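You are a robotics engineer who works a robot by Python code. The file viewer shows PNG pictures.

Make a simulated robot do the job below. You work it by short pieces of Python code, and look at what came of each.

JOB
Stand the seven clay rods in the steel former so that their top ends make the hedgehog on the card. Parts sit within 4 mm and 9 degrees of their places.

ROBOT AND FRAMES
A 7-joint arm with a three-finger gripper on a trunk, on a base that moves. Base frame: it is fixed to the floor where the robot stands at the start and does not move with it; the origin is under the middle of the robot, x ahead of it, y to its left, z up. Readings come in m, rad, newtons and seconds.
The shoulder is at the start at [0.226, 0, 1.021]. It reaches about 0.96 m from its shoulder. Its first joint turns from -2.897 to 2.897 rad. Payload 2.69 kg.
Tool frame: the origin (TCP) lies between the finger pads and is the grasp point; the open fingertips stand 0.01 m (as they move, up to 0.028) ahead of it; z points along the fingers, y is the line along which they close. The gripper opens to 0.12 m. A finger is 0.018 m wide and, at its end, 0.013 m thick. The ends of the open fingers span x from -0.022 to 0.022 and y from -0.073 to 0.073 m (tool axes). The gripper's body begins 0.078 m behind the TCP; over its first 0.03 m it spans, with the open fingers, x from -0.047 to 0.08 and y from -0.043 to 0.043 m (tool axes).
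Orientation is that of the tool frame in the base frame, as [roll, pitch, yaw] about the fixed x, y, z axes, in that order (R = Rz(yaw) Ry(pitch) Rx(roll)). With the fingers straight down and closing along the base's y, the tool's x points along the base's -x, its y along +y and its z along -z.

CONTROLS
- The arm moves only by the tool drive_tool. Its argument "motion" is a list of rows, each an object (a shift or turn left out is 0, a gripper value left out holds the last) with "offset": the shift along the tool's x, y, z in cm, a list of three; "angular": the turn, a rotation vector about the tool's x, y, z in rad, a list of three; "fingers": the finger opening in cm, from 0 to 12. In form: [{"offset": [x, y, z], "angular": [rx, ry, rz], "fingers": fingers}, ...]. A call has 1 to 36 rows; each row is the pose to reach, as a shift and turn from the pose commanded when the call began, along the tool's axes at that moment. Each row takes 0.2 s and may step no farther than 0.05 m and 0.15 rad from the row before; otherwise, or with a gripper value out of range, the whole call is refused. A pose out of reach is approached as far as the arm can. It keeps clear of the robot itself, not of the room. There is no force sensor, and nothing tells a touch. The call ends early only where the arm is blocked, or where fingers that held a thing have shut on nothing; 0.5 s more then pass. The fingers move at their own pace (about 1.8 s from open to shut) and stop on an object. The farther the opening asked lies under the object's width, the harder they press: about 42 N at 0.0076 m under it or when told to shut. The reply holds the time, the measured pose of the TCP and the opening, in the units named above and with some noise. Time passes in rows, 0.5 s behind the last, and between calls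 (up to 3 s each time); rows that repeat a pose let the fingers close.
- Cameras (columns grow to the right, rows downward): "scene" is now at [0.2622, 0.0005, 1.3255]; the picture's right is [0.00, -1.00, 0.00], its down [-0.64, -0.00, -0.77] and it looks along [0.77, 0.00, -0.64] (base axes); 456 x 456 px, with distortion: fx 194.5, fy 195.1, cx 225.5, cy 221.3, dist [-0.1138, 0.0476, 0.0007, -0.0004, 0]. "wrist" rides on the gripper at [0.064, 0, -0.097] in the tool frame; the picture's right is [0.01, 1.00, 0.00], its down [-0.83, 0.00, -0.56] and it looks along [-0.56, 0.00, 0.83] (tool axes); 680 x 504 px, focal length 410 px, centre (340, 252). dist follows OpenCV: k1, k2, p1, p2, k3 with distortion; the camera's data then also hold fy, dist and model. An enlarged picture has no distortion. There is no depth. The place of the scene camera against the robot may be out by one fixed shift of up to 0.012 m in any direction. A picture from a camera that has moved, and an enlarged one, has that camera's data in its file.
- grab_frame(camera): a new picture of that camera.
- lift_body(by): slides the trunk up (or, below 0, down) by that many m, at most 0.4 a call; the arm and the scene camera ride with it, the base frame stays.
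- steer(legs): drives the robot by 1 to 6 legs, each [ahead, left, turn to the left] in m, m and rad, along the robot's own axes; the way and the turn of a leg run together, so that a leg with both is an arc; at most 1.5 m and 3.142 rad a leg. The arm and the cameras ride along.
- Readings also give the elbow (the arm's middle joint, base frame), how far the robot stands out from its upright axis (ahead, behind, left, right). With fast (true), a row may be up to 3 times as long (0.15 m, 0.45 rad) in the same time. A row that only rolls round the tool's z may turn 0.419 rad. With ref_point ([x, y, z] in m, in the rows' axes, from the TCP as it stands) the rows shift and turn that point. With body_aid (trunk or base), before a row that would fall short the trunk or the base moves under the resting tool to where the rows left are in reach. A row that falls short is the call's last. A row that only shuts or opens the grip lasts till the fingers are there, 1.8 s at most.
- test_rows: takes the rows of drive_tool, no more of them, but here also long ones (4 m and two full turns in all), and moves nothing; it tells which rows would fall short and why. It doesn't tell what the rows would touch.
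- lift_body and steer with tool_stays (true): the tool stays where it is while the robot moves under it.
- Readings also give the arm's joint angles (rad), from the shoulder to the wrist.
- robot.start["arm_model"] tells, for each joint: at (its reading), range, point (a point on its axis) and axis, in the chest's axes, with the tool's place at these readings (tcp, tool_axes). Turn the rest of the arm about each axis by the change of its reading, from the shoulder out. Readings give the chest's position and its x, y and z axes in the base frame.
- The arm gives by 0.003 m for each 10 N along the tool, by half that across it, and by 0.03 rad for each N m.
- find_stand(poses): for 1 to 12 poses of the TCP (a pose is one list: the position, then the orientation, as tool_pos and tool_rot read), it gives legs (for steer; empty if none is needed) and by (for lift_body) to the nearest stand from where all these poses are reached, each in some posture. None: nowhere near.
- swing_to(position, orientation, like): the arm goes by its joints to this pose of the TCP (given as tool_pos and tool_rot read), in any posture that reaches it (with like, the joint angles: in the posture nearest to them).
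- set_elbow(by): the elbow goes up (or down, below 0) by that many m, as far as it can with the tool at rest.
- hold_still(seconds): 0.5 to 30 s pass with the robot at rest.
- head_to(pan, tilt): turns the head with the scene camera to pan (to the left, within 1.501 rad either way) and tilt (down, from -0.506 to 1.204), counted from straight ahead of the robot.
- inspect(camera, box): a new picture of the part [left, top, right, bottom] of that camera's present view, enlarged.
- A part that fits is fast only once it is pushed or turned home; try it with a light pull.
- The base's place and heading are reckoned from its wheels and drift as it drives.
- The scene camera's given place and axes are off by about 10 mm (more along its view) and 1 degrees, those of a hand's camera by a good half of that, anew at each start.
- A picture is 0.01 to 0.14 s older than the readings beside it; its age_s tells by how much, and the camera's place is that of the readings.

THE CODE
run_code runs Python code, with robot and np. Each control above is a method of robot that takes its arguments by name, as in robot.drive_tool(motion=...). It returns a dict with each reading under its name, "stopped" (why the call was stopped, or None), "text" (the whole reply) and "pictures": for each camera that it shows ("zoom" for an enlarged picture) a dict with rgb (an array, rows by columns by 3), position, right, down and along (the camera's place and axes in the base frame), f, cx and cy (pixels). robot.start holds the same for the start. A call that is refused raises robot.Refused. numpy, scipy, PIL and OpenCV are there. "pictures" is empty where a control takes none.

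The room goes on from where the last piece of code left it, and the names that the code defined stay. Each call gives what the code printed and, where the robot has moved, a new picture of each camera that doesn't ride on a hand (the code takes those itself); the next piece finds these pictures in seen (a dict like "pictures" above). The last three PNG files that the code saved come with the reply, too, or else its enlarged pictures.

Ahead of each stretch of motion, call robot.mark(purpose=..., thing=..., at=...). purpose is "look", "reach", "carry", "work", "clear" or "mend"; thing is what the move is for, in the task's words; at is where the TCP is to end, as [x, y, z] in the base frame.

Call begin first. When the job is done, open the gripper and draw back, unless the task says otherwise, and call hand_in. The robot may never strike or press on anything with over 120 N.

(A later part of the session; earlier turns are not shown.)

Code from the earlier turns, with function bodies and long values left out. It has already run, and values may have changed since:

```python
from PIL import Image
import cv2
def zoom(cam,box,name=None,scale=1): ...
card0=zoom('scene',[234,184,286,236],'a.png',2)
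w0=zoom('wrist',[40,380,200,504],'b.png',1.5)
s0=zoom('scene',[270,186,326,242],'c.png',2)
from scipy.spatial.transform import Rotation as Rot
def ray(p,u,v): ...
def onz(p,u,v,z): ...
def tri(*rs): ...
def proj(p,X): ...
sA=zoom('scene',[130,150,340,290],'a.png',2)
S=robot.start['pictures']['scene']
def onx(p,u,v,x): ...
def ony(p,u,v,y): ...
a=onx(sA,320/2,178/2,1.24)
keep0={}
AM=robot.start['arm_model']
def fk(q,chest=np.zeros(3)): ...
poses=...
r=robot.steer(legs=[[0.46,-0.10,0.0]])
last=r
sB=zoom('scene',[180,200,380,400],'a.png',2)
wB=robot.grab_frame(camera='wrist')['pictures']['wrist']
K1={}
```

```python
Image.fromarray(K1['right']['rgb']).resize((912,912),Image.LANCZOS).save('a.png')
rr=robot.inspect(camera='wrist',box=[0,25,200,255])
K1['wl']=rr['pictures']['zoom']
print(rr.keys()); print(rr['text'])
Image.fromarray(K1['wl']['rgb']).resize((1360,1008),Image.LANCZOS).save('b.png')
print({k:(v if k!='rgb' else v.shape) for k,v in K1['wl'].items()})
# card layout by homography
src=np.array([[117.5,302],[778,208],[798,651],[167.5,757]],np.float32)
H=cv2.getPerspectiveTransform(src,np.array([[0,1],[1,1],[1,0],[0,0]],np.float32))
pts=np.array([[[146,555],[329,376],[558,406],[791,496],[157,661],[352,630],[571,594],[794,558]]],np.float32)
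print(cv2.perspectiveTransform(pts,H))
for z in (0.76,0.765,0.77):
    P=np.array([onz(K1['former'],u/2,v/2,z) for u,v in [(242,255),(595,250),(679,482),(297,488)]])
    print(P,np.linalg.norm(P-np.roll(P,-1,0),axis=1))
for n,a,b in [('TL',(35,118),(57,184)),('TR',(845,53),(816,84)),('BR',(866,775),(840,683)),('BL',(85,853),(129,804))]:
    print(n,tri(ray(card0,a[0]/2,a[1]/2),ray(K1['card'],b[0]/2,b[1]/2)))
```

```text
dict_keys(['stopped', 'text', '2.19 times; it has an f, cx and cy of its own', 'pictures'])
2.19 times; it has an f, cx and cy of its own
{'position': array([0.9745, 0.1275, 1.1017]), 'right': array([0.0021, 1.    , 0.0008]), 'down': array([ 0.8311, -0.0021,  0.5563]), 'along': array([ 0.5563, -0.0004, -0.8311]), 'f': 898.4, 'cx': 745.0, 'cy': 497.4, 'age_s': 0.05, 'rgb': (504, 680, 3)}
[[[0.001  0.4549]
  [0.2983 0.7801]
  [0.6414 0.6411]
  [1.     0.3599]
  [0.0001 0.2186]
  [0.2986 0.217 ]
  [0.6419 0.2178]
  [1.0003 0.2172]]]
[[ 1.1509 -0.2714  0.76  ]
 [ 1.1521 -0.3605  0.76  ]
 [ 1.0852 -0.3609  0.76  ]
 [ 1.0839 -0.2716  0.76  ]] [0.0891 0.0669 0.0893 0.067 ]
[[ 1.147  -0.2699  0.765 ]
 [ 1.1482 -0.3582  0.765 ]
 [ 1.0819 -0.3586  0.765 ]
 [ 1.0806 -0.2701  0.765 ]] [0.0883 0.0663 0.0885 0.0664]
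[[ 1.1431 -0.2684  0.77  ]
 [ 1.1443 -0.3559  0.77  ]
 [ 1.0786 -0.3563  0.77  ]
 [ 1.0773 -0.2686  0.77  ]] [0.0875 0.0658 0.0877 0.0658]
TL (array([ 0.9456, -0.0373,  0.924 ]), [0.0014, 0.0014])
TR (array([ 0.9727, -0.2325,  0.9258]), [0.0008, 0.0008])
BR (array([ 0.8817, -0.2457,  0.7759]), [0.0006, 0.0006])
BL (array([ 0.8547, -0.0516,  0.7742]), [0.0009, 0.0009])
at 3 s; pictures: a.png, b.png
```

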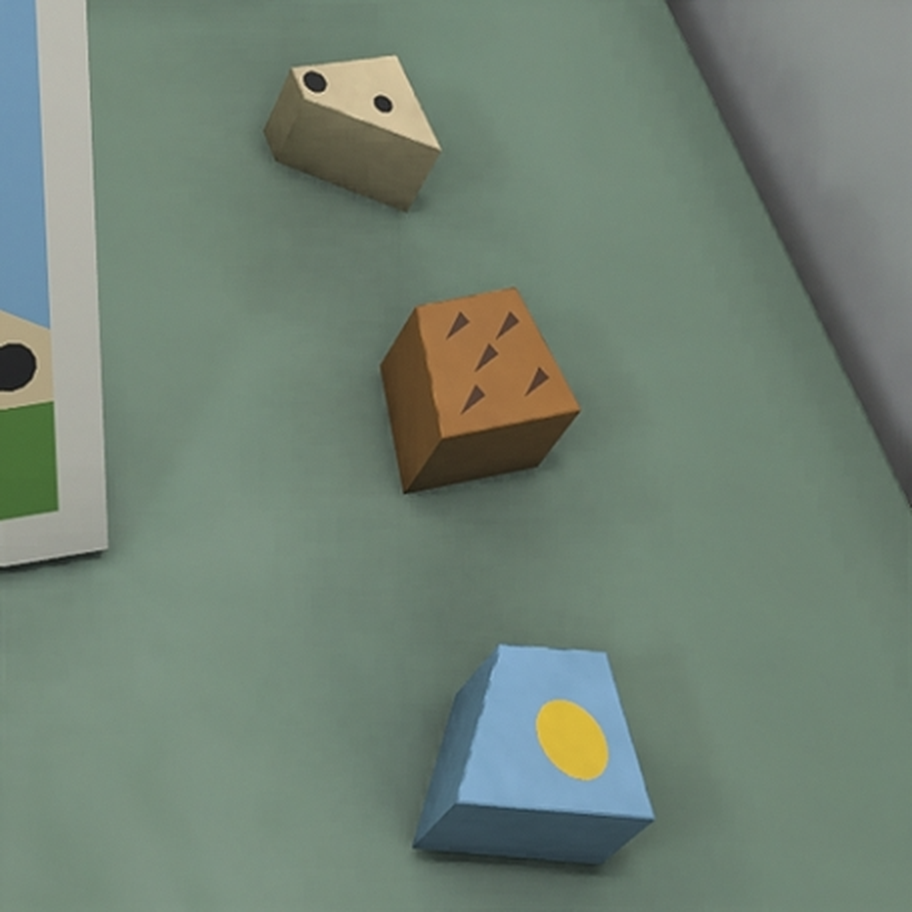

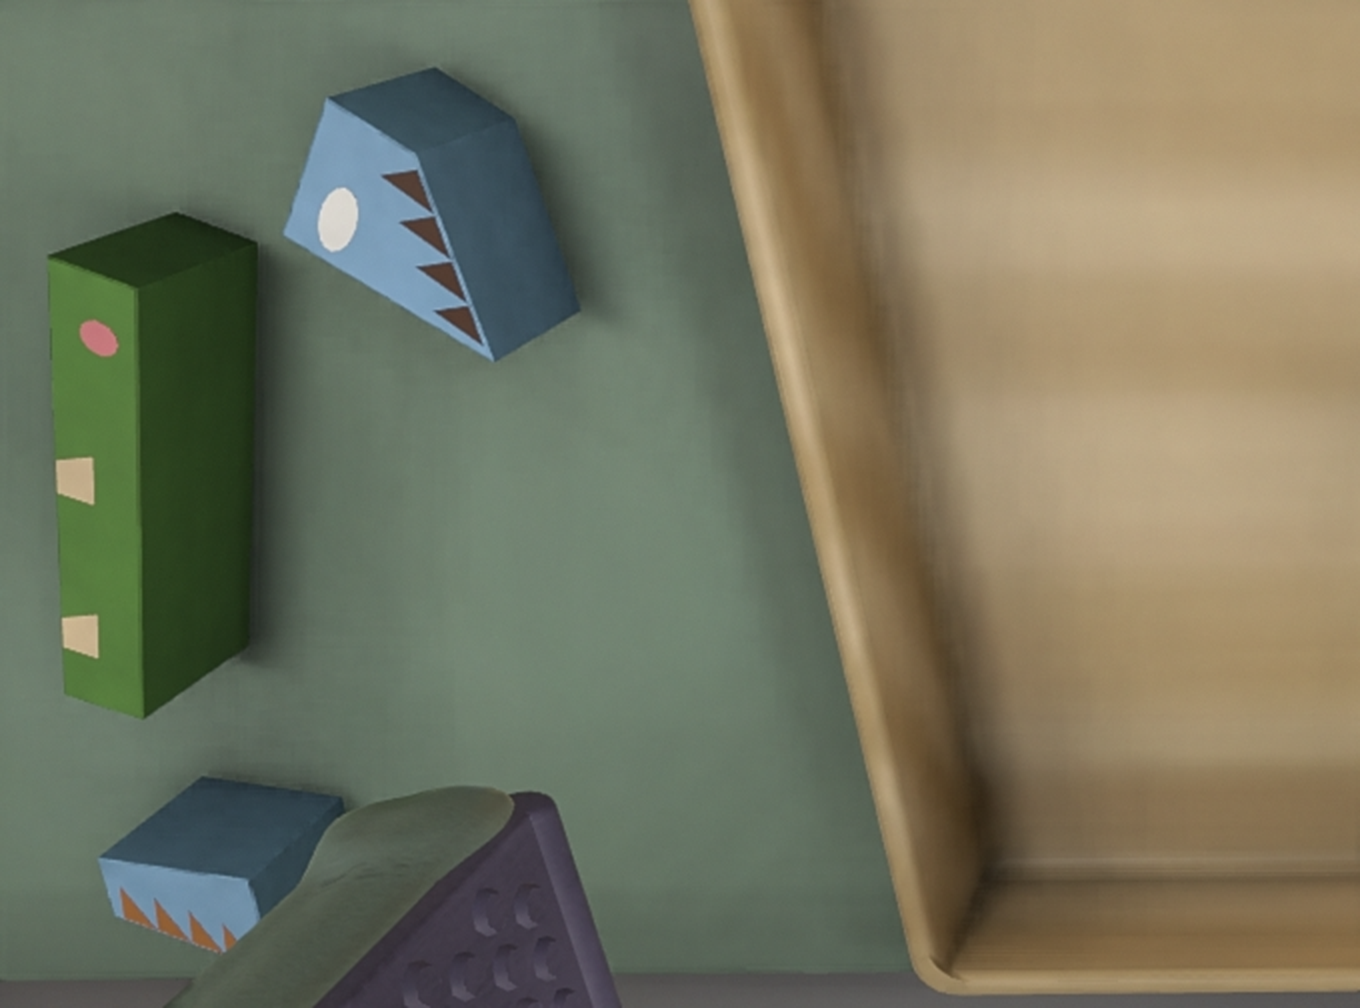

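```python
from scipy.optimize import least_squares
import copy
NV=dict(a=(0,0),b=(1,0),c=(1,.2175),d=(0,.2175),e=(.2985,.2175),f=(.6417,.2175),g=(0,.455),h=(.2985,.780),i=(.6417,.641),j=(1,.36),k=(0,1),l=(.2985,1),m=(.6417,1),n=(1,1))
PC=dict(green='abcd',dark='dehg',orange='efih',head='fcji',cloud='ghlk',mid='himl',sun='ijnm')
def inset(P,g):
    n=len(P);out=[]
    for i in range(n):
        e1=P[i]-P[i-1];e2=P[(i+1)%n]-P[i]
        n1=np.array([-e1[1],e1[0]])/np.linalg.norm(e1);n2=np.array([-e2[1],e2[0]])/np.linalg.norm(e2)
        out.append(P[i]+g*(n1+n2)/(1+n1@n2))
    return np.array(out)
def shape(X,n):
    W,Hh,g,h=X['dim']
    P=np.array([[(NV[v][0]-.5)*W,(NV[v][1]-.5)*Hh] for v in PC[n]])
    c=P.mean(0)
    return inset(P,g)-c,c
def R2(t): return np.array([[np.cos(t),-np.sin(t)],[np.sin(t),np.cos(t)]])
def rodpts(X,n):
    P,_=shape(X,n);x,y,t=X[n];Q=P@R2(t).T+[x,y];z=X['zt'][0];h=X['dim'][3]
    return np.r_[np.c_[Q,np.full(4,z+h)],np.c_[Q,np.full(4,z)]]
SG=dict(FL=(-1,-1),FR=(1,-1),BR=(1,1),BL=(-1,1))
def formpt(X,kind,c):
    x,y,t=X['former'];a,b,wt,pm,zf,zr=X['fdim'];z=X['zt'][0]
    e,zz=dict(it=(0,zr),ib=(0,zf),ot=(wt,zr),ob=(wt,zf),pt=(pm,zf),pb=(pm,0))[kind]
    q=R2(t)@(np.array(SG[c])*[a/2+e,b/2+e])+[x,y]
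    return np.array([q[0],q[1],z+zz])
def camcorr(X,p,cam,stand=1,view=None):
    Rm=np.stack([p['right'],p['down'],p['along']],1)
    U,_,Vt=np.linalg.svd(Rm);Rm=U@Vt
    e=X[cam];pos=p['position']+Rm@e[:3];Rm=Rm@Rot.from_rotvec(e[3:6]).as_matrix()
    if view is not None and view in X:
        v=X[view];pos=pos+v[:3];Rm=Rot.from_rotvec(v[3:]).as_matrix()@Rm
    if stand==0:
        s=X['st0'];Rz=Rot.from_rotvec([0,0,s[2]]).as_matrix();pos=Rz@pos+[s[0],s[1],0];Rm=Rz@Rm
    q=dict(p);q.update(position=pos,right=Rm[:,0],down=Rm[:,1],along=Rm[:,2]);return q
def pt(X,key):
    if key[0] in PC:
        return rodpts(X,key[0])[PC[key[0]].index(key[1].lower())+(0 if key[1].islower() else 4)]
    if key[0]=='F': return formpt(X,key[1],key[2])
    if key[0]=='T': return np.r_[X[key[1]],X['zt']]
    return X[key[1]]
OBS=[]
def add(p,cam,stand,sc,d,view=None):
    L=[]
    for n,dd in d.items():
        for k,uv in dd.items():
            key=(n,k) if n!='F' else ('F',k[:2],k[2:])
            L.append((key,np.array(uv)/sc))
    OBS.append((p,cam,stand,L,view))
add(K1['left'],'scene',1,2,dict(mid=dict(i=(484,117),h=(594,158),l=(587,201),m=(470,186),L=(583,294),M=(468,279)),green=dict(a=(500,306),d=(555,324),c=(416,627),b=(358,606),D=(553,414)),cloud=dict(g=(99,560),k=(226,643)),dark=dict(d=(786,533),g=(849,566))))
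add(K1['right'],'scene',1,2,dict(head=dict(c=(292,68),f=(396,55),i=(441,150),j=(302,97),C=(264,131),J=(274,161),I=(407,211)),orange=dict(h=(442,437),e=(579,410),f=(515,288),i=(416,308),H=(404,493),E=(537,466),I=(381,367)),sun=dict(i=(499,645),m=(606,653),n=(654,819),j=(456,801),J=(413,847),N=(602,863))))
add(K1['wl'],'wrist',1,2,dict(cloud=dict(l=(328,98),h=(417,153),g=(494,362),k=(284,235),L=(436,67),H=(516,120),G=(581,310)),green=dict(c=(48,257),b=(136,290),a=(143,718),d=(65,693),C=(178,212),B=(258,243),A=(249,645)),mid=dict(l=(99,858),m=(248,880),h=(115,916),L=(204,777),M=(343,797))))
add(w0,'wrist',0,1.5,dict(cloud=dict(l=(502,340),h=(564,361),g=(613,442),k=(463,392),L=(573,197),H=(628,216),G=(674,298)),green=dict(c=(290,398),b=(353,410),a=(327,591),d=(267,580),C=(367,256),B=(426,267)),mid=dict(l=(280,654),m=(401,664),i=(411,709),h=(288,682),M=(466,522))))
add(s0,'scene',0,2,dict(head=dict(c=(384,379),f=(477,372),i=(513,420),j=(392,393),C=(360,472),J=(370,488)),orange=dict(h=(501,568),e=(619,554),f=(572,493),i=(485,504),H=(473,661),E=(588,647),I=(457,598)),sun=dict(i=(541,666),m=(626,668),n=(655,743),j=(497,737),J=(467,833),N=(620,838)),F=dict(itBR=(358,156),itFR=(411,262),ibBR=(348,201),otBR=(371,150),otFR=(435,272),obFR=(425,316),ptFR=(476,341),pbFR=(474,357)),T=dict(tBR=(555,113))))
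add(K1['former'],'scene',1,2,dict(F=dict(itBL=(242,255),itBR=(595,250),itFR=(679,482),itFL=(297,488),ibBR=(579,295),otBL=(212,238),otBR=(611,232),otFR=(714,507),obFR=(698,550),obBL=(202,283),ptBL=(136,241),ptBR=(634,234),ptFR=(776,607),pbFR=(771,624)),T=dict(tBR=(857,88))))
add(sA,'scene',0,2,dict(T=dict(tFR=(883,555))));add(sB,'scene',1,2,dict(T=dict(tFR=(880,836))))
add(card0,'scene',0,2,dict(P=dict(cTL=(35,118),cTR=(845,53),cBR=(866,775),cBL=(85,853))))
add(K1['card'],'scene',1,2,dict(P=dict(cTL=(57,184),cTR=(816,84),cBR=(840,683),cBL=(129,804))))
d=np.radians
X=dict(scene=np.zeros(6),wrist=np.zeros(6),st0=np.zeros(3),zt=[0.75],dim=[0.085,0.063,0.0003,0.038],former=[1.11,-0.31,d(-90)],fdim=[0.087,0.065,0.006,0.02,0.006,0.024],
 green=[1.09,-0.12,d(160)],dark=[1.04,-0.2,d(150)],orange=[0.92,-0.35,d(10)],head=[0.99,-0.34,d(95)],cloud=[1.04,-0.07,d(140)],mid=[1.17,-0.14,d(83)],sun=[0.85,-0.34,d(177)],
 tBR=[1.22,-0.45],tFR=[0.8,-0.45],cTL=[.9456,-.0373,.924],cTR=[.9727,-.2325,.9258],cBR=[.88,-.2457,.76],cBL=[.85,-.05,.76])
X={k:np.array(v,float) for k,v in X.items()}
def solve(X,fun,keys=None,**kw):
    keys=keys or list(X)
    def un(v):
        Y=dict(X);i=0
        for k in keys: Y[k]=v[i:i+len(X[k])];i+=len(X[k])
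        return Y
    s=least_squares(lambda v:fun(un(v)),np.concatenate([X[k] for k in keys]),x_scale=1e-3,**kw)
    sd=np.sqrt(np.diag(np.linalg.pinv(s.jac.T@s.jac)))
    return un(s.x),{k:un(sd)[k] for k in keys},s
def res0(X):
    r=[X['scene'][:3]/0.012,X['scene'][3:]/0.015,X['wrist'][:3]/0.005,X['wrist'][3:]/0.008,X['st0']/[.015,.015,.02],[(X['dim'][2]-0.0003)/0.001]]
    for p,cam,st,L,view in OBS:
        q=camcorr(X,p,cam,st,view)
        r.append((proj(q,np.array([pt(X,k) for k,_ in L]))-np.array([uv for _,uv in L])).ravel()/0.7)
    return np.concatenate(r)
X,SD,s=solve(X,res0,loss='soft_l1')
print(np.sqrt(np.mean(s.fun**2)))
for k in X: print(k,X[k],SD[k])
```

```text
0.6969532649354756
scene [ 0.0035  0.0036  0.0021  0.0088 -0.0169  0.0106] [0.0069 0.0048 0.0083 0.0011 0.0059 0.005 ]
wrist [ 0.0006  0.0005 -0.0005 -0.0102 -0.0019  0.0002] [0.0048 0.0047 0.0048 0.0011 0.0045 0.0062]
st0 [-0.0017 -0.0005 -0.0004] [0.0105 0.0042 0.0008]
zt [0.7667] [0.0097]
dim [0.0823 0.0625 0.0003 0.0342] [0.0019 0.0015 0.0001 0.0008]
former [ 1.0977 -0.2936 -1.5617] [0.0066 0.0102 0.0077]
fdim [0.0831 0.0633 0.0058 0.0192 0.0067 0.0241] [0.0019 0.0015 0.0002 0.0005 0.0005 0.0007]
green [ 1.0785 -0.1109  2.7479] [0.0059 0.0068 0.0075]
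dark [ 1.0427 -0.182   2.5615] [0.0057 0.008  0.0337]
orange [ 0.9163 -0.3287  0.1675] [0.0056 0.0109 0.0091]
head [ 0.982  -0.319   1.6838] [0.0057 0.0107 0.0112]
cloud [ 1.0324 -0.0461  2.5133] [0.0053 0.0058 0.0085]
mid [ 1.1594 -0.1296  1.3884] [0.0071 0.0072 0.0101]
sun [ 0.8439 -0.3157  3.0685] [0.006  0.0106 0.0087]
tBR [ 1.2002 -0.4277] [0.0086 0.0131]
tFR [ 0.8014 -0.4318] [0.0068 0.0131]
cTL [ 0.948  -0.0309  0.9241] [0.0049 0.0056 0.0069]
cTR [ 0.9752 -0.2255  0.9236] [0.0054 0.0088 0.0068]
cBR [ 0.8865 -0.2368  0.7717] [0.0054 0.009  0.0096]
cBL [ 0.8587 -0.0428  0.7729] [0.0051 0.0058 0.0097]
at 3 s; pictures: none, as the robot has not moved
```

```python
K1['hand']=zoom('scene',[45,110,185,255],'a.png',2.4)
K1['fl']=zoom('wrist',[0,190,200,390],'b.png',1.5)
K1['fr']=zoom('wrist',[490,155,680,420],'c.png',1.5)
for k in ('hand','fl','fr'): print(k,{k:(v if k!='rgb' else v.shape) for k,v in K1[k].items()})
```

```text
hand {'position': array([ 0.7118, -0.1026,  1.3254]), 'right': array([-0.0038, -1.    , -0.0001]), 'down': array([-0.637 ,  0.0025, -0.7709]), 'along': array([ 0.7709, -0.0029, -0.637 ]), 'f': 572.6, 'cx': 572.5, 'cy': 350.5, 'age_s': 0.027, 'rgb': (456, 456, 3)}
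fl {'position': array([0.9745, 0.1275, 1.1017]), 'right': array([0.0021, 1.    , 0.0008]), 'down': array([ 0.8311, -0.0021,  0.5563]), 'along': array([ 0.5563, -0.0004, -0.8311]), 'f': 1033.2, 'cx': 856.8, 'cy': 156.2, 'age_s': 0.05, 'rgb': (504, 680, 3)}
fr {'position': array([0.9745, 0.1275, 1.1017]), 'right': array([0.0021, 1.    , 0.0008]), 'down': array([ 0.8311, -0.0021,  0.5563]), 'along': array([ 0.5563, -0.0004, -0.8311]), 'f': 779.8, 'cx': 33.4, 'cy': 184.5, 'age_s': 0.05, 'rgb': (504, 680, 3)}
at 3 s; pictures: a.png, b.png, c.png
```

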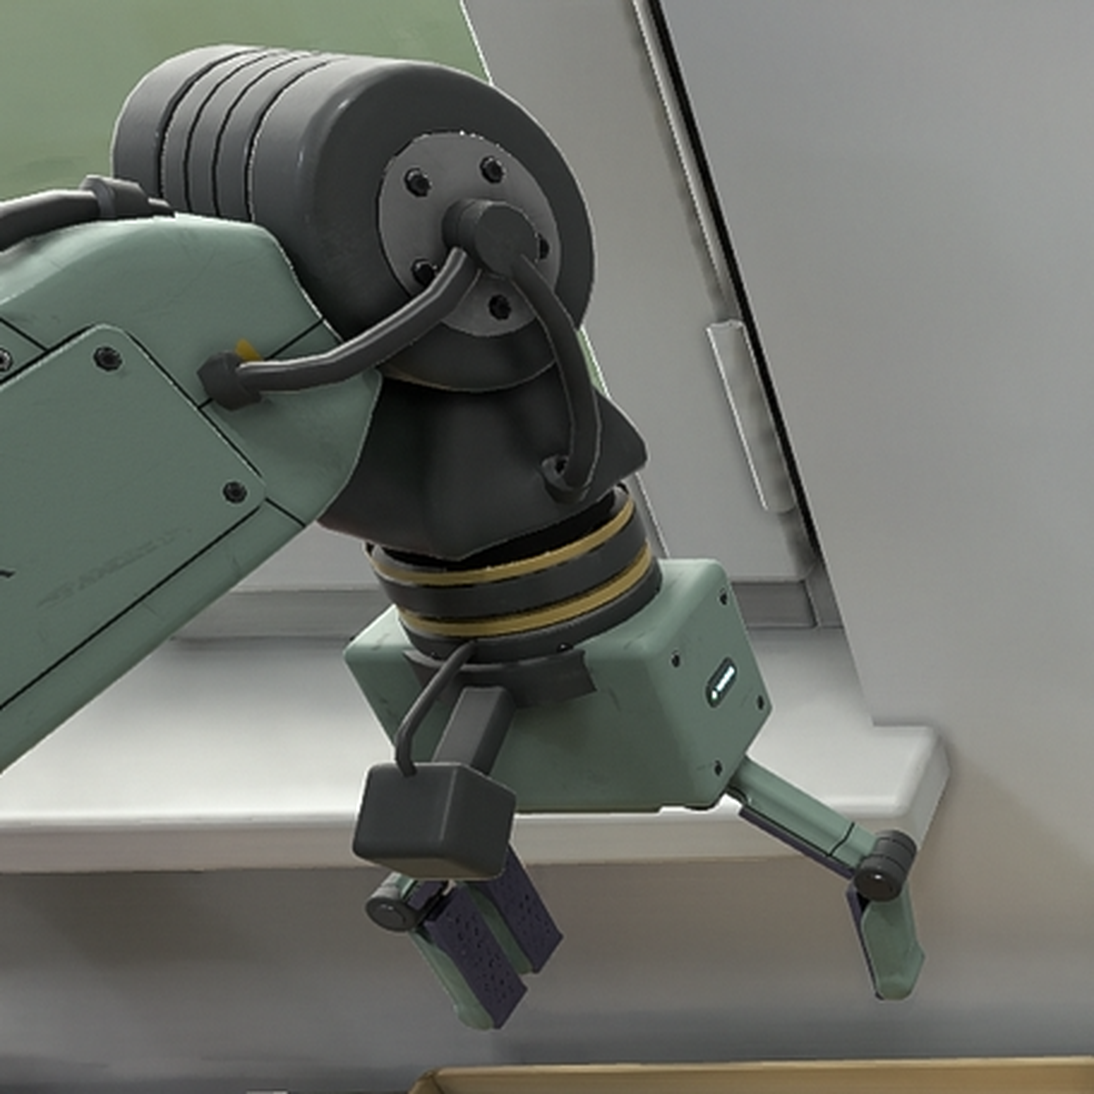

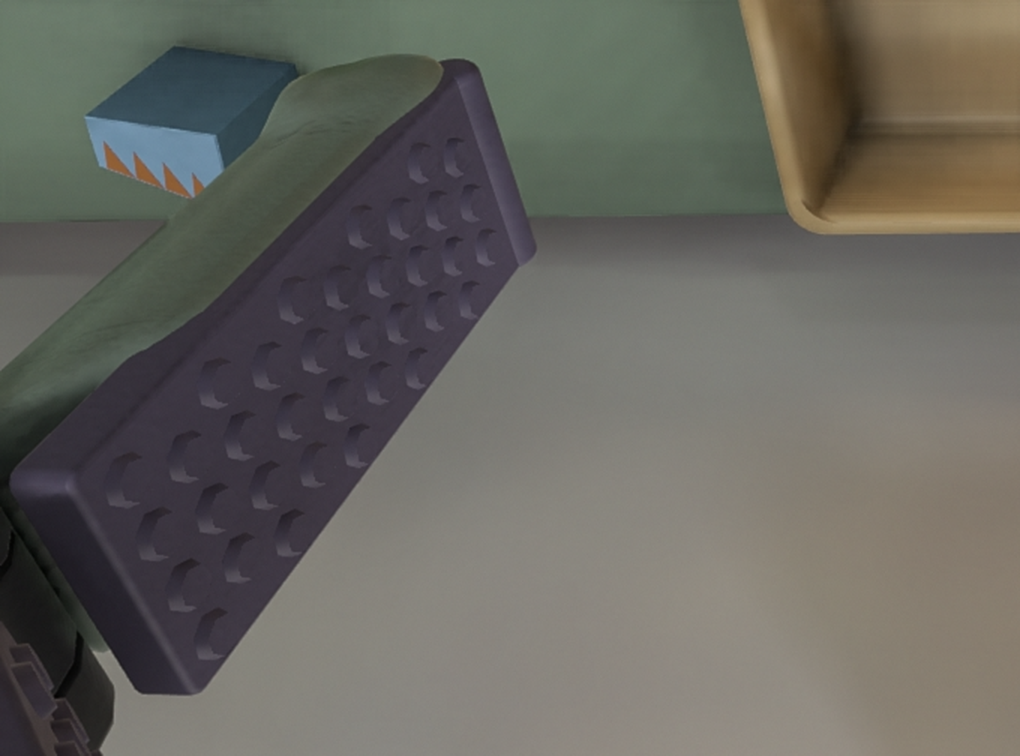

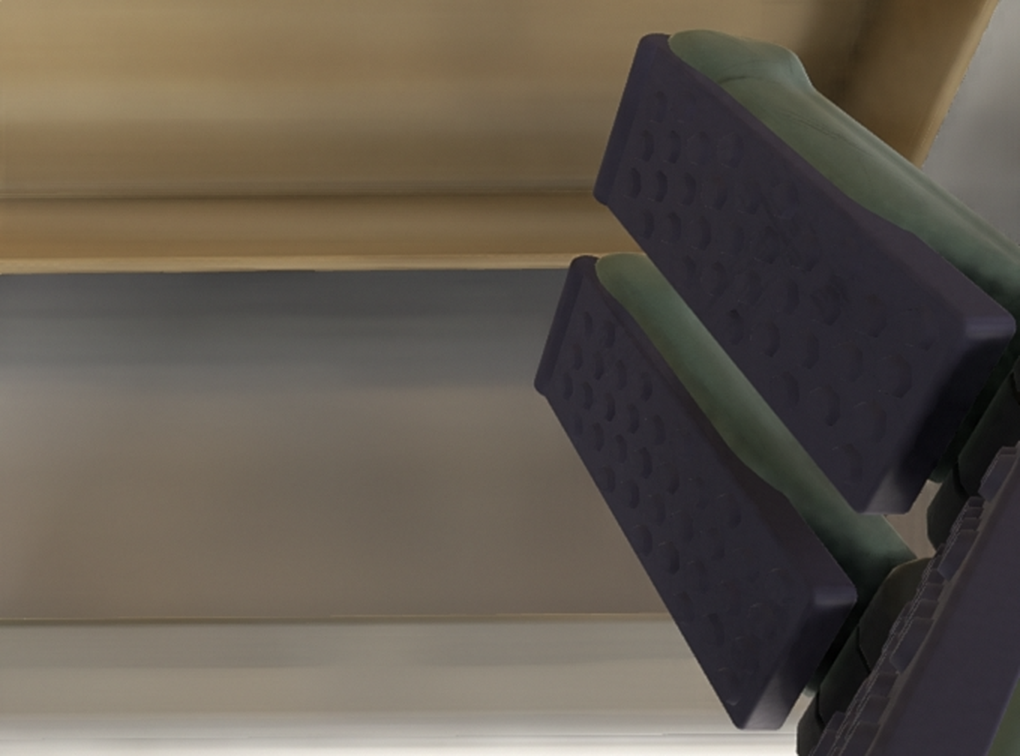

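```python
def toolT(r): return np.array(r['tool_pos']),Rot.from_euler('xyz',r['tool_rot']).as_matrix()
def intool(p,r):
    t,R=toolT(r);q=dict(p)
    q['position']=R.T@(p['position']-t)
    for k in ('right','down','along'): q[k]=R.T@p[k]
    return q
q=intool(K1['fl'],last);print({k:q[k] for k in ('position','right','down','along')})
q=intool(w0,robot.start);print({k:q[k] for k in ('position','right','down','along')})
ql=intool(K1['fl'],last);qr=intool(K1['fr'],last)
for uv in [(474,61),(539,256),(203,693),(72,484)]: print('thumb',ony(ql,uv[0]/1.5,uv[1]/1.5,-0.06)*1000)
for uv in [(641,35),(592,198),(859,513),(968,322),(572,257),(533,388),(737,728),(818,592)]: print('fing',ony(qr,uv[0]/1.5,uv[1]/1.5,0.06)*1000)
sh=camcorr(X,K1['hand'],'scene');wq=camcorr(X,wB,'wrist')
print('reveal',tri(ray(sh,873/2.4,725/2.4),ray(wq,330.5,477)))
print('table back edge',onz(wq,180,246,X['zt'][0]),onz(wq,5,248,X['zt'][0]))
tcp,Rt,J=fk(last['joint angles'],np.array(last['chest position']))
print(proj(sh,[J[5],J[6],last['tool_pos'],wB['position']])*2.4)
dist=(J[5]-sh['position'])@sh['along'];print(dist,dist/sh['f']/2.4)
t,R=toolT(last)
for uv in [(722,560),(660,630),(715,808),(775,712)]: print(ony(sh,uv[0]/2.4,uv[1]/2.4,t[1]-0.043)-t)
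zoom('wrist',[230,340,450,504],'a.png',1.5)
zoom('scene',[135,195,205,265],'b.png',2)
```

```text
{'position': array([ 0.0639, -0.0016, -0.097 ]), 'right': array([ 0.0065,  1.    , -0.0002]), 'down': array([-0.8316,  0.0054, -0.5555]), 'along': array([-0.5555,  0.0039,  0.8317])}
{'position': array([ 0.0647,  0.001 , -0.0971]), 'right': array([ 0.005 ,  1.    , -0.0033]), 'down': array([-0.8309,  0.0023, -0.5563]), 'along': array([-0.5563,  0.0055,  0.8309])}
thumb [ 11.5781 -60.       3.4137]
thumb [ -5.8565 -60.       3.8223]
thumb [ -4.0713 -60.     -40.6978]
thumb [ 11.7533 -60.     -41.2383]
fing [17.7775 60.     17.789 ]
fing [-1.6141 60.     17.6909]
fing [  0.3154  60.     -33.3548]
fing [ 18.4059  60.     -33.7179]
fing [-9.8209 60.     18.1439]
fing [-29.3864  60.      17.9941]
fing [-26.6994  60.     -32.8752]
fing [ -8.2654  60.     -33.5115]
reveal (array([1.2126, 0.1221, 0.9829]), [0.001, 0.001])
table back edge [ 1.1968 -0.0301  0.7667] [ 1.1987 -0.2032  0.7667]
[[320.8596 219.6618]
 [457.6616 510.0441]
 [688.7474 969.0119]
 [465.8787 871.3158]]
0.30767923057475594 0.00022389046351056286
[ 0.0296 -0.043   0.1341]
[-0.0128 -0.043   0.1358]
[-0.0201 -0.043   0.0824]
[ 0.0294 -0.043   0.0819]
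at 3 s; pictures: a.png, b.png
```

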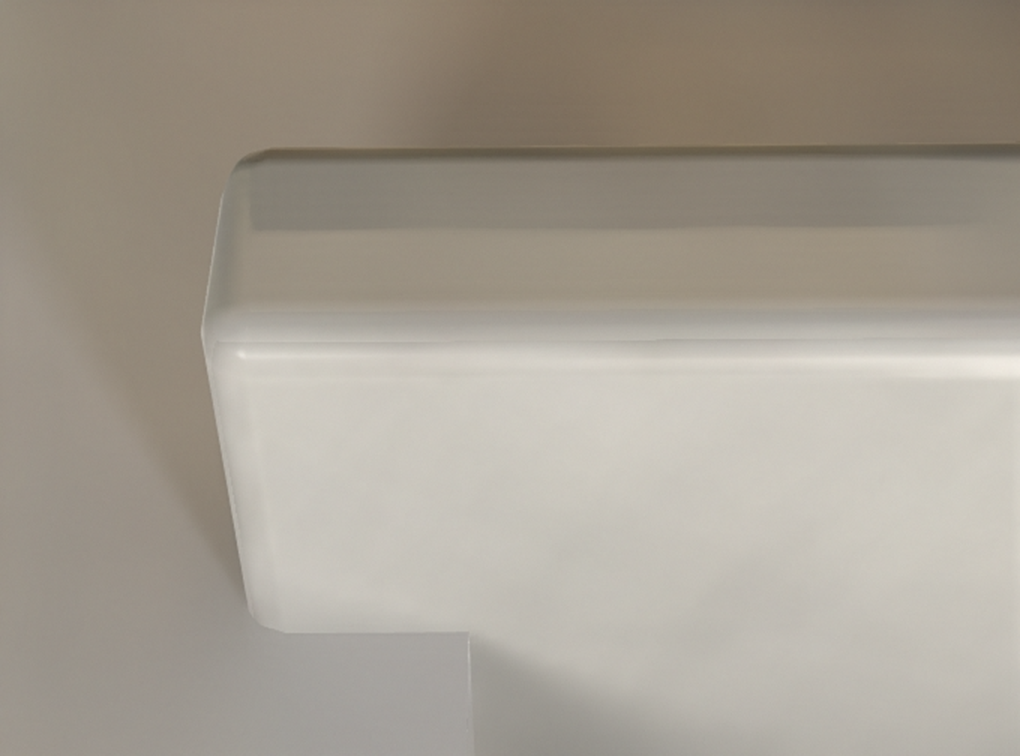

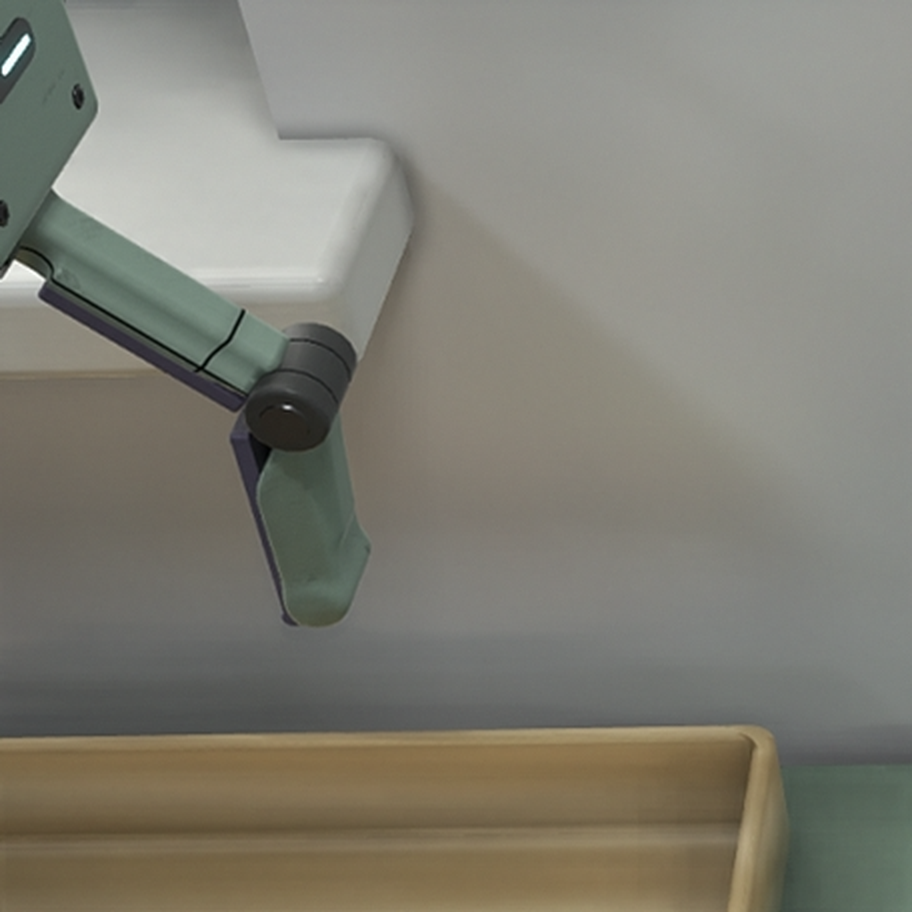

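```python
# nominal wrist camera in the tool frame
RC=np.array([[0.0056,1,-0.0007],[-0.8310,0.0042,-0.5563],[-0.5563,0.0037,0.8310]]).T
U_,_,Vt_=np.linalg.svd(RC);RC=U_@Vt_
TC=np.array([0.0642,0.0,-0.0970])
def toolcam(p):
    q=dict(p);q.update(position=TC.copy(),right=RC[:,0],down=RC[:,1],along=RC[:,2]);return q
def tool_from_cam(p):
    Rm=np.stack([p['right'],p['down'],p['along']],1);U,_,Vt=np.linalg.svd(Rm);R=U@Vt@RC.T
    return p['position']-R@TC,R
X['fing']=np.array([0.010,-0.037,0.009,0.008,0.013])
def resF(X):
    zt,zb,h1,h2,c=X['fing'];w=0.0599
    ql=camcorr(X,toolcam(K1['fl']),'wrist');qr=camcorr(X,toolcam(K1['fr']),'wrist')
    def pad(x,y): return [[x+h1,y,zt],[x-h1,y,zt],[x-h2,y,zb],[x+h2,y,zb]]
    r1=proj(ql,np.array(pad(0,-w)))-np.array([(474,61),(539,256),(203,693),(72,484)])/1.5
    r2=proj(qr,np.array(pad(c,w)+pad(-c,w)))-np.array([(641,35),(592,198),(859,513),(968,322),(572,257),(533,388),(737,728),(818,592)])/1.5
    return np.r_[r1.ravel()/2.5,r2.ravel()/2.5,(zt-0.0095)/0.001,(c-0.013)/0.0003]
X['reveal']=np.array([1.2126,0.122,0.983])
add(K1['hand'],'scene',1,2.4,dict(P=dict(reveal=(873,725))));add(wB,'wrist',1,1,dict(P=dict(reveal=(331,477.3))))
X,SD,s=solve(X,lambda X:np.r_[res0(X),resF(X)],loss='soft_l1')
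print(np.sqrt(np.mean(s.fun**2)),resF(X))
for k in X: print(k,X[k],SD[k])
print(tool_from_cam(wB))
```

```text
0.8247754612208874 [-2.5175 -0.7258 -2.9401 -1.5673  0.5661  1.6379  1.5856  0.0825  3.0962 -1.3682  2.6147 -1.5006 -0.7022  0.5384 -1.3962  0.25    2.7743 -0.6856  2.4531
 -1.3269 -0.3578  1.3162 -1.7481  1.098  -0.0915 -0.7767]
scene [ 0.0021  0.006   0.0025  0.0086 -0.0166  0.009 ] [0.0054 0.0012 0.0076 0.0011 0.0026 0.0024]
wrist [ 0.0024 -0.0012  0.0008 -0.0096 -0.0013  0.0002] [0.0004 0.0006 0.001  0.0011 0.0028 0.002 ]
st0 [-0.0034 -0.0005 -0.0003] [0.0101 0.0028 0.0008]
zt [0.7629] [0.0077]
dim [0.0826 0.0628 0.0003 0.0343] [0.0019 0.0015 0.0001 0.0008]
former [ 1.0978 -0.2933 -1.5604] [0.0031 0.0094 0.0036]
fdim [0.0835 0.0634 0.0058 0.0193 0.0067 0.0242] [0.0019 0.0015 0.0002 0.0005 0.0005 0.0007]
green [ 1.0781 -0.11    2.7487] [0.0025 0.0054 0.0032]
dark [ 1.0424 -0.1813  2.5629] [0.0019 0.007  0.033 ]
orange [ 0.9158 -0.3287  0.1688] [0.0019 0.0102 0.0061]
head [ 0.9817 -0.3188  1.6854] [0.0014 0.01   0.0089]
cloud [ 1.0318 -0.045   2.5134] [0.0015 0.0039 0.0051]
mid [ 1.1594 -0.1287  1.3893] [0.0042 0.0058 0.0072]
sun [ 0.8432 -0.3157  3.0699] [0.0032 0.0099 0.0055]
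tBR [ 1.2008 -0.4279] [0.0054 0.0125]
tFR [ 0.8006 -0.4323] [0.0042 0.0126]
cTL [ 0.9474 -0.0296  0.9205] [0.0012 0.0036 0.0044]
cTR [ 0.9748 -0.2249  0.9202] [0.0015 0.0079 0.0043]
cBR [ 0.8858 -0.2365  0.7679] [0.0023 0.0082 0.0076]
cBL [ 0.8578 -0.0419  0.7687] [0.0027 0.0039 0.0077]
fing [ 0.0094 -0.0367  0.0089  0.0085  0.0128] [0.001  0.0011 0.0003 0.0002 0.0002]
reveal [1.2124 0.1241 0.9797] [0.0057 0.0006 0.0032]
(array([1.0387, 0.127 , 1.0047]), array([[-1.    ,  0.0076, -0.0001],
       [ 0.0076,  1.    ,  0.0001],
       [ 0.0001,  0.0001, -1.    ]]))
at 3 s; pictures: none, as the robot has not moved
```

```python
X['fing']=np.array([0.010,-0.037,0.009,0.008,0.013,0.0599,0.061])
def resF(X):
    zt,zb,h1,h2,c,w,w2=X['fing']
    ql=camcorr(X,toolcam(K1['fl']),'wrist');qr=camcorr(X,toolcam(K1['fr']),'wrist')
    def pad(x,s): return [[x+h1,s*w,zt],[x-h1,s*w,zt],[x-h2,s*w2,zb],[x+h2,s*w2,zb]]
    r1=proj(ql,np.array(pad(0,-1)))-np.array([(474,61),(539,256),(203,693),(72,484)])/1.5
    r2=proj(qr,np.array(pad(c,1)+pad(-c,1)))-np.array([(641,35),(592,198),(859,513),(968,322),(572,257),(533,388),(737,728),(818,592)])/1.5
    return np.r_[r1.ravel()/2.5,r2.ravel()/2.5,(zt-0.0095)/0.001,(c-0.013)/0.0003,(w-0.0597)/0.0006]
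X,SD,s=solve(X,lambda X:np.r_[res0(X),resF(X)],loss='soft_l1')
print(resF(X));print(X['wrist'],X['fing'],X['zt'],X['dark'])
def Rtool(cam,tilt=None):
    a=np.radians(cam);x=np.array([np.cos(a),np.sin(a),0]);z=np.array([0,0,-1.]);R=np.stack([x,np.cross(z,x),z],1)
    return R if tilt is None else Rot.from_rotvec(np.r_[tilt,0]).as_matrix()@R
# state vector: x,y,z,cam heading(deg),tilt x,tilt y (rad, base axes),fingers(cm)
CMD=np.array([1.0387,0.127,1.0047,179.565,0,0,12.0])
def W(p,cam,f,tilt=(0,0)): return np.r_[p,cam,tilt,f]
from scipy.ndimage import gaussian_filter1d
def plan(wps,v=0.04,w=0.145,blend=0.5,start=None,ramp=2.0,slow_end=None,slow_start=None):
    P=np.array([CMD if start is None else start]+list(wps),float)
    D=np.diff(P,axis=0)
    L=np.maximum.reduce([np.linalg.norm(D[:,:3],axis=1)/v,np.sqrt(np.radians(D[:,3])**2+D[:,4]**2+D[:,5]**2)/w,np.abs(D[:,6])/1.3,np.full(len(D),1e-3)])
    if slow_end: L[-1]=max(L[-1],np.linalg.norm(D[-1,:3])/slow_end)
    if slow_start: L[0]=max(L[0],np.linalg.norm(D[0,:3])/slow_start)
    S=np.r_[0,np.cumsum(L)];T=S[-1]
    ss=np.linspace(0,T,2001);Q=np.stack([np.interp(ss,S,P[:,i]) for i in range(7)],1)
    if len(P)>2 and blend>0:
        E=np.r_[2*Q[0]-Q[:0:-1],Q,2*Q[-1]-Q[-2::-1]]
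        Q=gaussian_filter1d(E,blend/T*2000,axis=0)[2000:4001]
    rp=min(ramp,T);n=int(np.ceil(T+rp));tt=np.linspace(0,n,n*50+1)
    vel=np.minimum(1,np.minimum(tt,n-tt)/rp);c=np.r_[0,np.cumsum((vel[1:]+vel[:-1])/2)];c=c/c[-1]*T
    out=np.stack([np.interp(c[50::50],ss,Q[:,i]) for i in range(7)],1);out[-1]=P[-1]
    return out
def rows(S,start=None):
    c=CMD if start is None else start
    R0=Rtool(c[3],c[4:6]);o=[]
    for s_ in S:
        o.append(dict(offset=[float(a) for a in R0.T@(s_[:3]-c[:3])*100],angular=[float(a) for a in Rot.from_matrix(R0.T@Rtool(s_[3],s_[4:6])).as_rotvec()],fingers=round(float(s_[6]),3)))
    return o
LOG=[]
def go(S,show=True):
    global CMD,last
    r=robot.drive_tool(motion=rows(S));CMD=np.array(S[-1]);last=r;LOG.append((CMD.copy(),{k:v for k,v in r.items() if k!='pictures'}))
    if show: print(r['text'])
    print('CMD',CMD,'stopped',r['stopped'])
    return r
def grasp_xy(n,px,py):
    # px,py: picture coordinates as fractions
    W_,H_=X['dim'][:2];_,c=shape(X,n)
    return X[n][:2]+R2(X[n][2])@(np.array([(px-.5)*W_,(py-.5)*H_])-c)
g=grasp_xy('dark',.2985/2,(.2175+.455)/2);print(g,np.degrees(X['dark'][2])-90)
S=plan([W([1.045,-0.12,1.0],80,4.2),W([g[0],g[1],0.955],57,4.2)],blend=1.2)
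print(S)
print(robot.test_rows(motion=rows(S))['text'])
```

```text
[ 0.5267  0.3055  0.0838  0.1105 -0.804   0.5415  0.2155 -0.8628  0.4097 -0.3861 -0.0808 -0.0266  0.1512  0.0012 -0.5324  0.0212  0.3594  0.0583  0.0278
 -0.1832  0.6068  0.2084 -0.7054  0.0831 -0.0405 -0.2728  0.0952]
[ 0.0024 -0.0017 -0.0009 -0.0104 -0.0002 -0.    ] [ 0.0095 -0.0364  0.0092  0.0086  0.0129  0.0598  0.0615] [0.7647] [ 1.0413 -0.1804  2.5636]
[ 1.0441 -0.1761] 56.88148192328097
[[  1.0388   0.1219   1.0046 177.5223   0.       0.      11.84  ]
 [  1.0392   0.1067   1.0043 171.394    0.       0.      11.3599]
 [  1.0397   0.0865   1.0039 163.223    0.       0.      10.7198]
 [  1.0403   0.0662   1.0035 155.052    0.       0.      10.0796]
 [  1.0408   0.0459   1.0032 146.881    0.       0.       9.4395]
 [  1.0413   0.0256   1.0028 138.71     0.       0.       8.7994]
 [  1.0418   0.0054   1.0024 130.539    0.       0.       8.1593]
 [  1.0423  -0.0149   1.002  122.368    0.       0.       7.5191]
 [  1.0428  -0.0352   1.0016 114.197    0.       0.       6.8791]
 [  1.0434  -0.0554   1.0012 106.026    0.       0.       6.24  ]
 [  1.0439  -0.0757   1.0006  97.855    0.       0.       5.6101]
 [  1.0443  -0.0959   0.9988  89.684    0.       0.       5.0273]
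 [  1.0446  -0.1161   0.9938  81.513    0.       0.       4.5743]
 [  1.0446  -0.1362   0.9841  73.342    0.       0.       4.3177]
 [  1.0444  -0.1562   0.9704  65.171    0.       0.       4.2233]
 [  1.0442  -0.1711   0.9589  59.0428   0.       0.       4.2035]
 [  1.0441  -0.1761   0.955   57.       0.       0.       4.2   ]]
every row is in reach
at 3 s; pictures: scene
```

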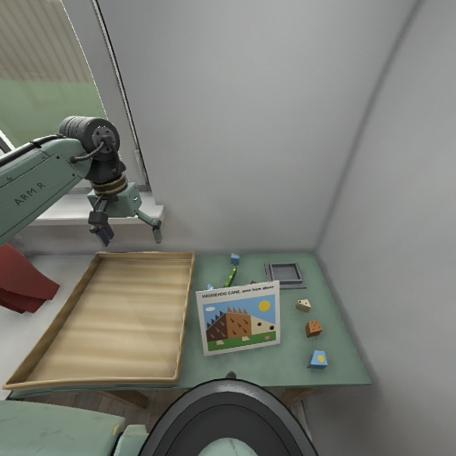

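```python
robot.mark(purpose='reach',thing='dark brown clay rod',at=[1.044,-0.176,0.815])
r=go(S)
def wr(name=None,sc=1.5):
    p=robot.grab_frame(camera='wrist')['pictures']['wrist']
    if name: Image.fromarray(p['rgb']).resize((int(680*sc),int(504*sc)),Image.LANCZOS).save(name)
    t,R=tool_from_cam(p)
    print('tool',t,'cam',round(np.degrees(np.arctan2(R[1,0],R[0,0])),2),'z',R[:,2],'err mm',(t-CMD[:3])*1000)
    return p
w1=wr('a.png',2)
h1=zoom('scene',[170,120,350,320],'b.png',2.4)
```

```text
t: 6.9
tool_pos: [1.0437, -0.1741, 0.9552]
tool_rot: [3.139, -0.001, 0.998]
gripper_width: 0.043
joint angles: [-0.927, 1.799, 1.21, 2.126, -1.957, -1.745, 0.86]
elbow: [0.9152, 0.1534, 1.1169]
joints allow a turn about the tool's z of: [2.094, -4.014]
trunk travel left (down, up): [-0.598, 0.015]
robot x, y, heading: [0.4518, -0.0993, -0.007]
stands out: [0.652, 0.306, 0.323, 0.306]
chest position: [0.5759, -0.1024, 1.0208]
chest axes: [[1.0, -0.0084, 0.0], [0.0084, 1.0, 0.0], [0.0, 0.0, 1.0]]
head pan, tilt: [0.005, 0.691]
CMD [ 1.0441 -0.1761  0.955  57.      0.      0.      4.2   ] stopped None
tool [ 1.0433 -0.1754  0.9553] cam 57.13 z [ 0.005   0.0017 -1.    ] err mm [-0.7785  0.7425  0.334 ]
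at 7 s; pictures: scene, a.png, b.png
```

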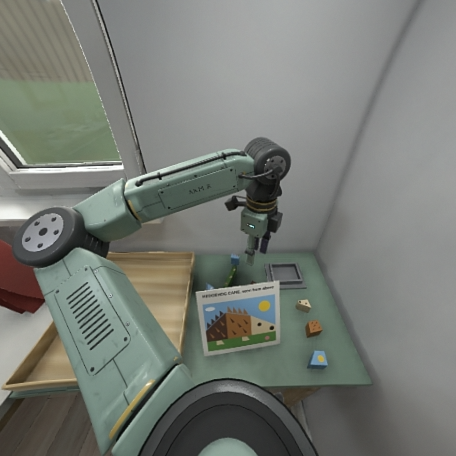

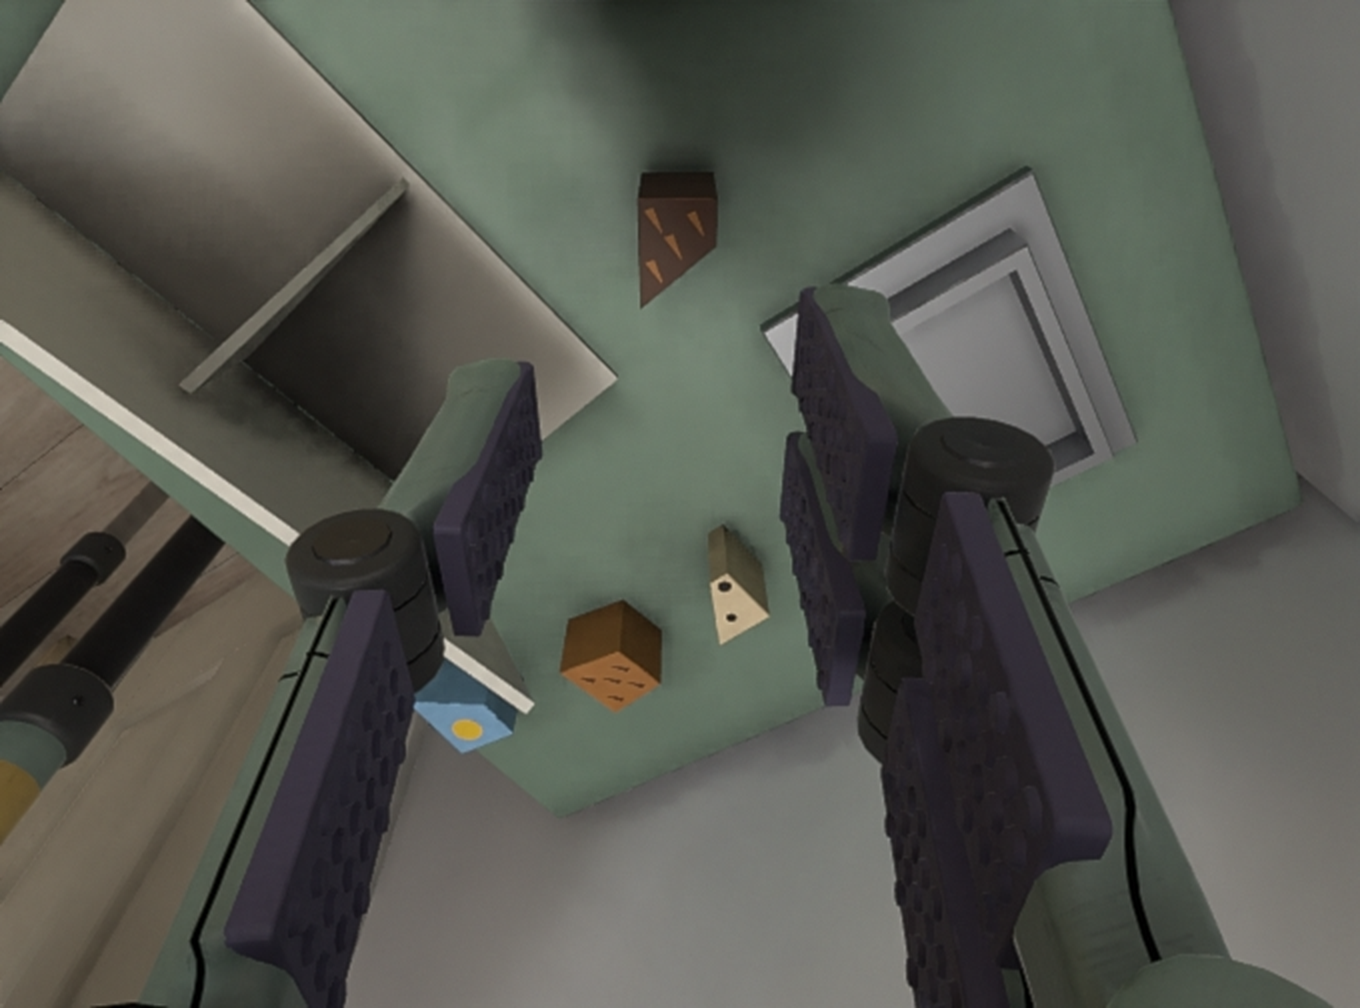

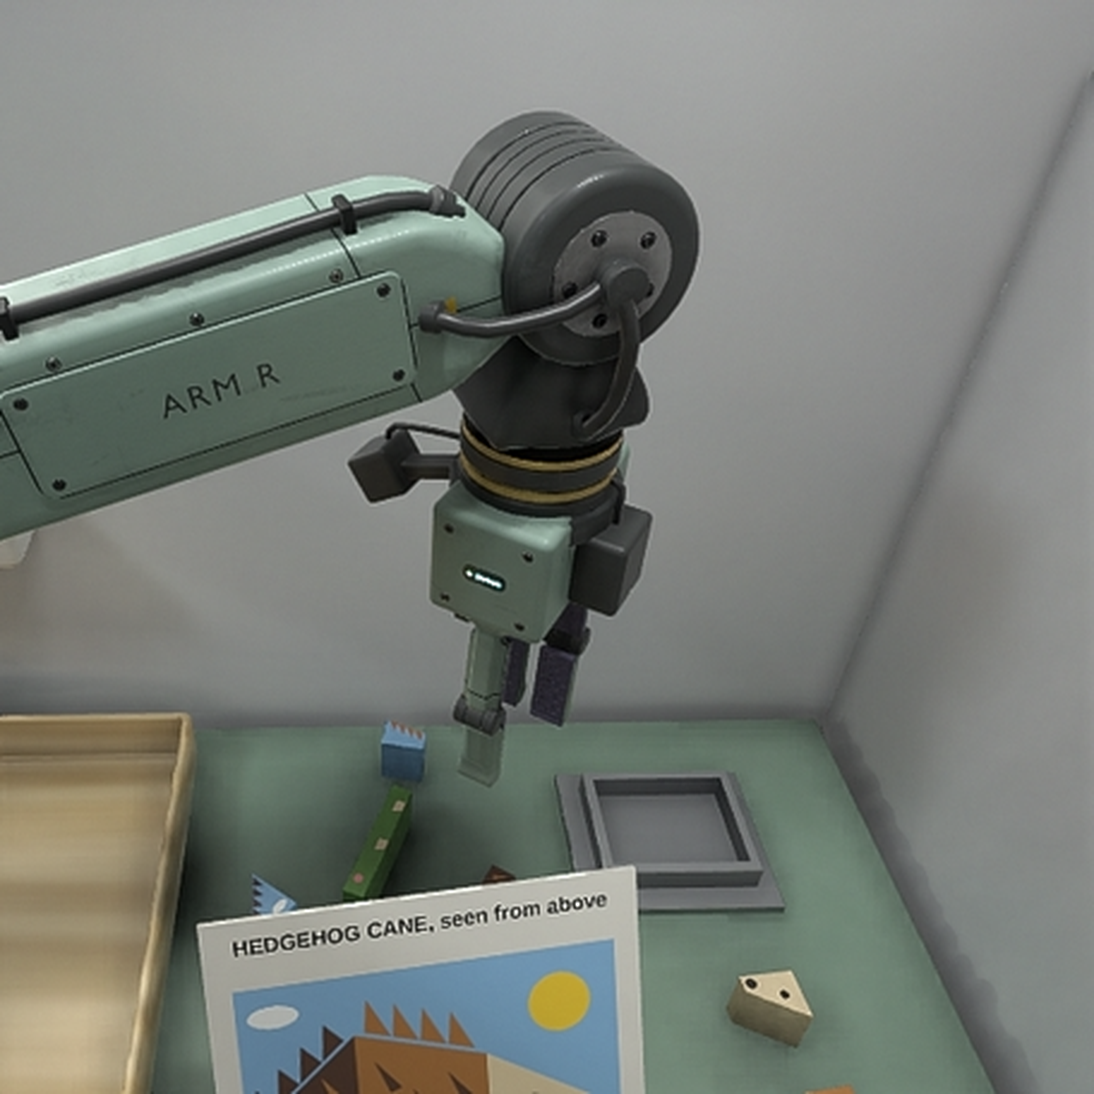

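```python
K2={}
K2['dark']=zoom('wrist',[280,78,394,162],'a.png',1.5)
K2['former']=zoom('wrist',[370,75,600,250],'b.png',1.5)
K2['right']=zoom('wrist',[200,250,400,390],'c.png',1.5)
K2['fing']=zoom('wrist',[200,135,480,360])
K2['sformer']=zoom('scene',[250,240,326,316])
add(w1,'wrist',1,2,dict(dark=dict(e=(638,198),d=(718,198),g=(717,246),h=(641,309),E=(641,173),D=(713,173)),
 F=dict(ptBL=(1032,173),ptFL=(763,332),ptBR=(1136,441),otBL=(1027,249),itBL=(1019,270),itBR=(1095,451)),
 head=dict(f=(769,616),i=(721,644),c=(727,572),j=(710,581)),orange=dict(h=(561,673),i=(620,651),f=(661,683),e=(617,712)),sun=dict(m=(513,732),n=(465,753)),
 T=dict(tBR=(1301,500),tFR=(562,816)),P=dict(cTR=(528,713))),view='v1')
X['v1']=np.zeros(6)
def resV(X): return np.concatenate([np.r_[X[k][:3]/0.0005,X[k][3:]/0.0015] for k in X if k[0]=='v'])
X,SD,s=solve(X,lambda X:np.r_[res0(X),resF(X),resV(X)],loss='soft_l1')
print(np.sqrt(np.mean(s.fun**2)))
for k in X: print(k,X[k],SD[k])
```

```text
0.7563674648990053
scene [ 0.0045  0.0063 -0.0041  0.0097 -0.0169  0.0099] [0.0013 0.0012 0.0016 0.001  0.002  0.0019]
wrist [ 0.0025 -0.0017 -0.0023 -0.0102 -0.001   0.0008] [0.0003 0.0006 0.0013 0.001  0.002  0.0015]
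st0 [-0.0082  0.0008 -0.0002] [0.0015 0.0014 0.0008]
zt [0.7618] [0.0017]
dim [0.0834 0.0634 0.0003 0.0347] [0.0004 0.0005 0.0001 0.0002]
former [ 1.0967 -0.2972 -1.5612] [0.0008 0.0013 0.0028]
fdim [0.0841 0.0642 0.0058 0.0193 0.007  0.0247] [0.0004 0.0004 0.0002 0.0002 0.0004 0.0004]
green [ 1.0772 -0.1121  2.7481] [0.0006 0.0007 0.0026]
dark [ 1.041  -0.1843  2.5772] [0.0006 0.0008 0.0103]
orange [ 0.9129 -0.3328  0.1685] [0.0009 0.0013 0.0056]
head [ 0.9794 -0.3228  1.6834] [0.0008 0.0013 0.0081]
cloud [ 1.0304 -0.0464  2.5129] [0.0005 0.0005 0.0047]
mid [ 1.1592 -0.1311  1.3883] [0.0008 0.0009 0.0071]
sun [ 0.8396 -0.3196  3.0698] [0.001  0.0012 0.0051]
tBR [ 1.2012 -0.4331] [0.0013 0.0019]
tFR [ 0.7971 -0.4374] [0.0014 0.0018]
cTL [ 0.9448 -0.0309  0.9212] [0.0009 0.0006 0.0017]
cTR [ 0.9714 -0.2277  0.9216] [0.0007 0.0009 0.0015]
cBR [ 0.8828 -0.2397  0.7668] [0.0009 0.001  0.0019]
cBL [ 0.8547 -0.0431  0.7677] [0.0008 0.0006 0.0019]
fing [ 0.0095 -0.0368  0.0093  0.0087  0.013   0.0604  0.0622] [0.001  0.0011 0.0002 0.0002 0.0002 0.0005 0.0005]
reveal [1.2126 0.1241 0.981 ] [0.0023 0.0005 0.0019]
v1 [ 0.0002  0.0001  0.0003 -0.0008  0.0006  0.0012] [0.0005 0.0005 0.0005 0.0015 0.0014 0.0014]
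at 7 s; pictures: a.png, b.png, c.png
```

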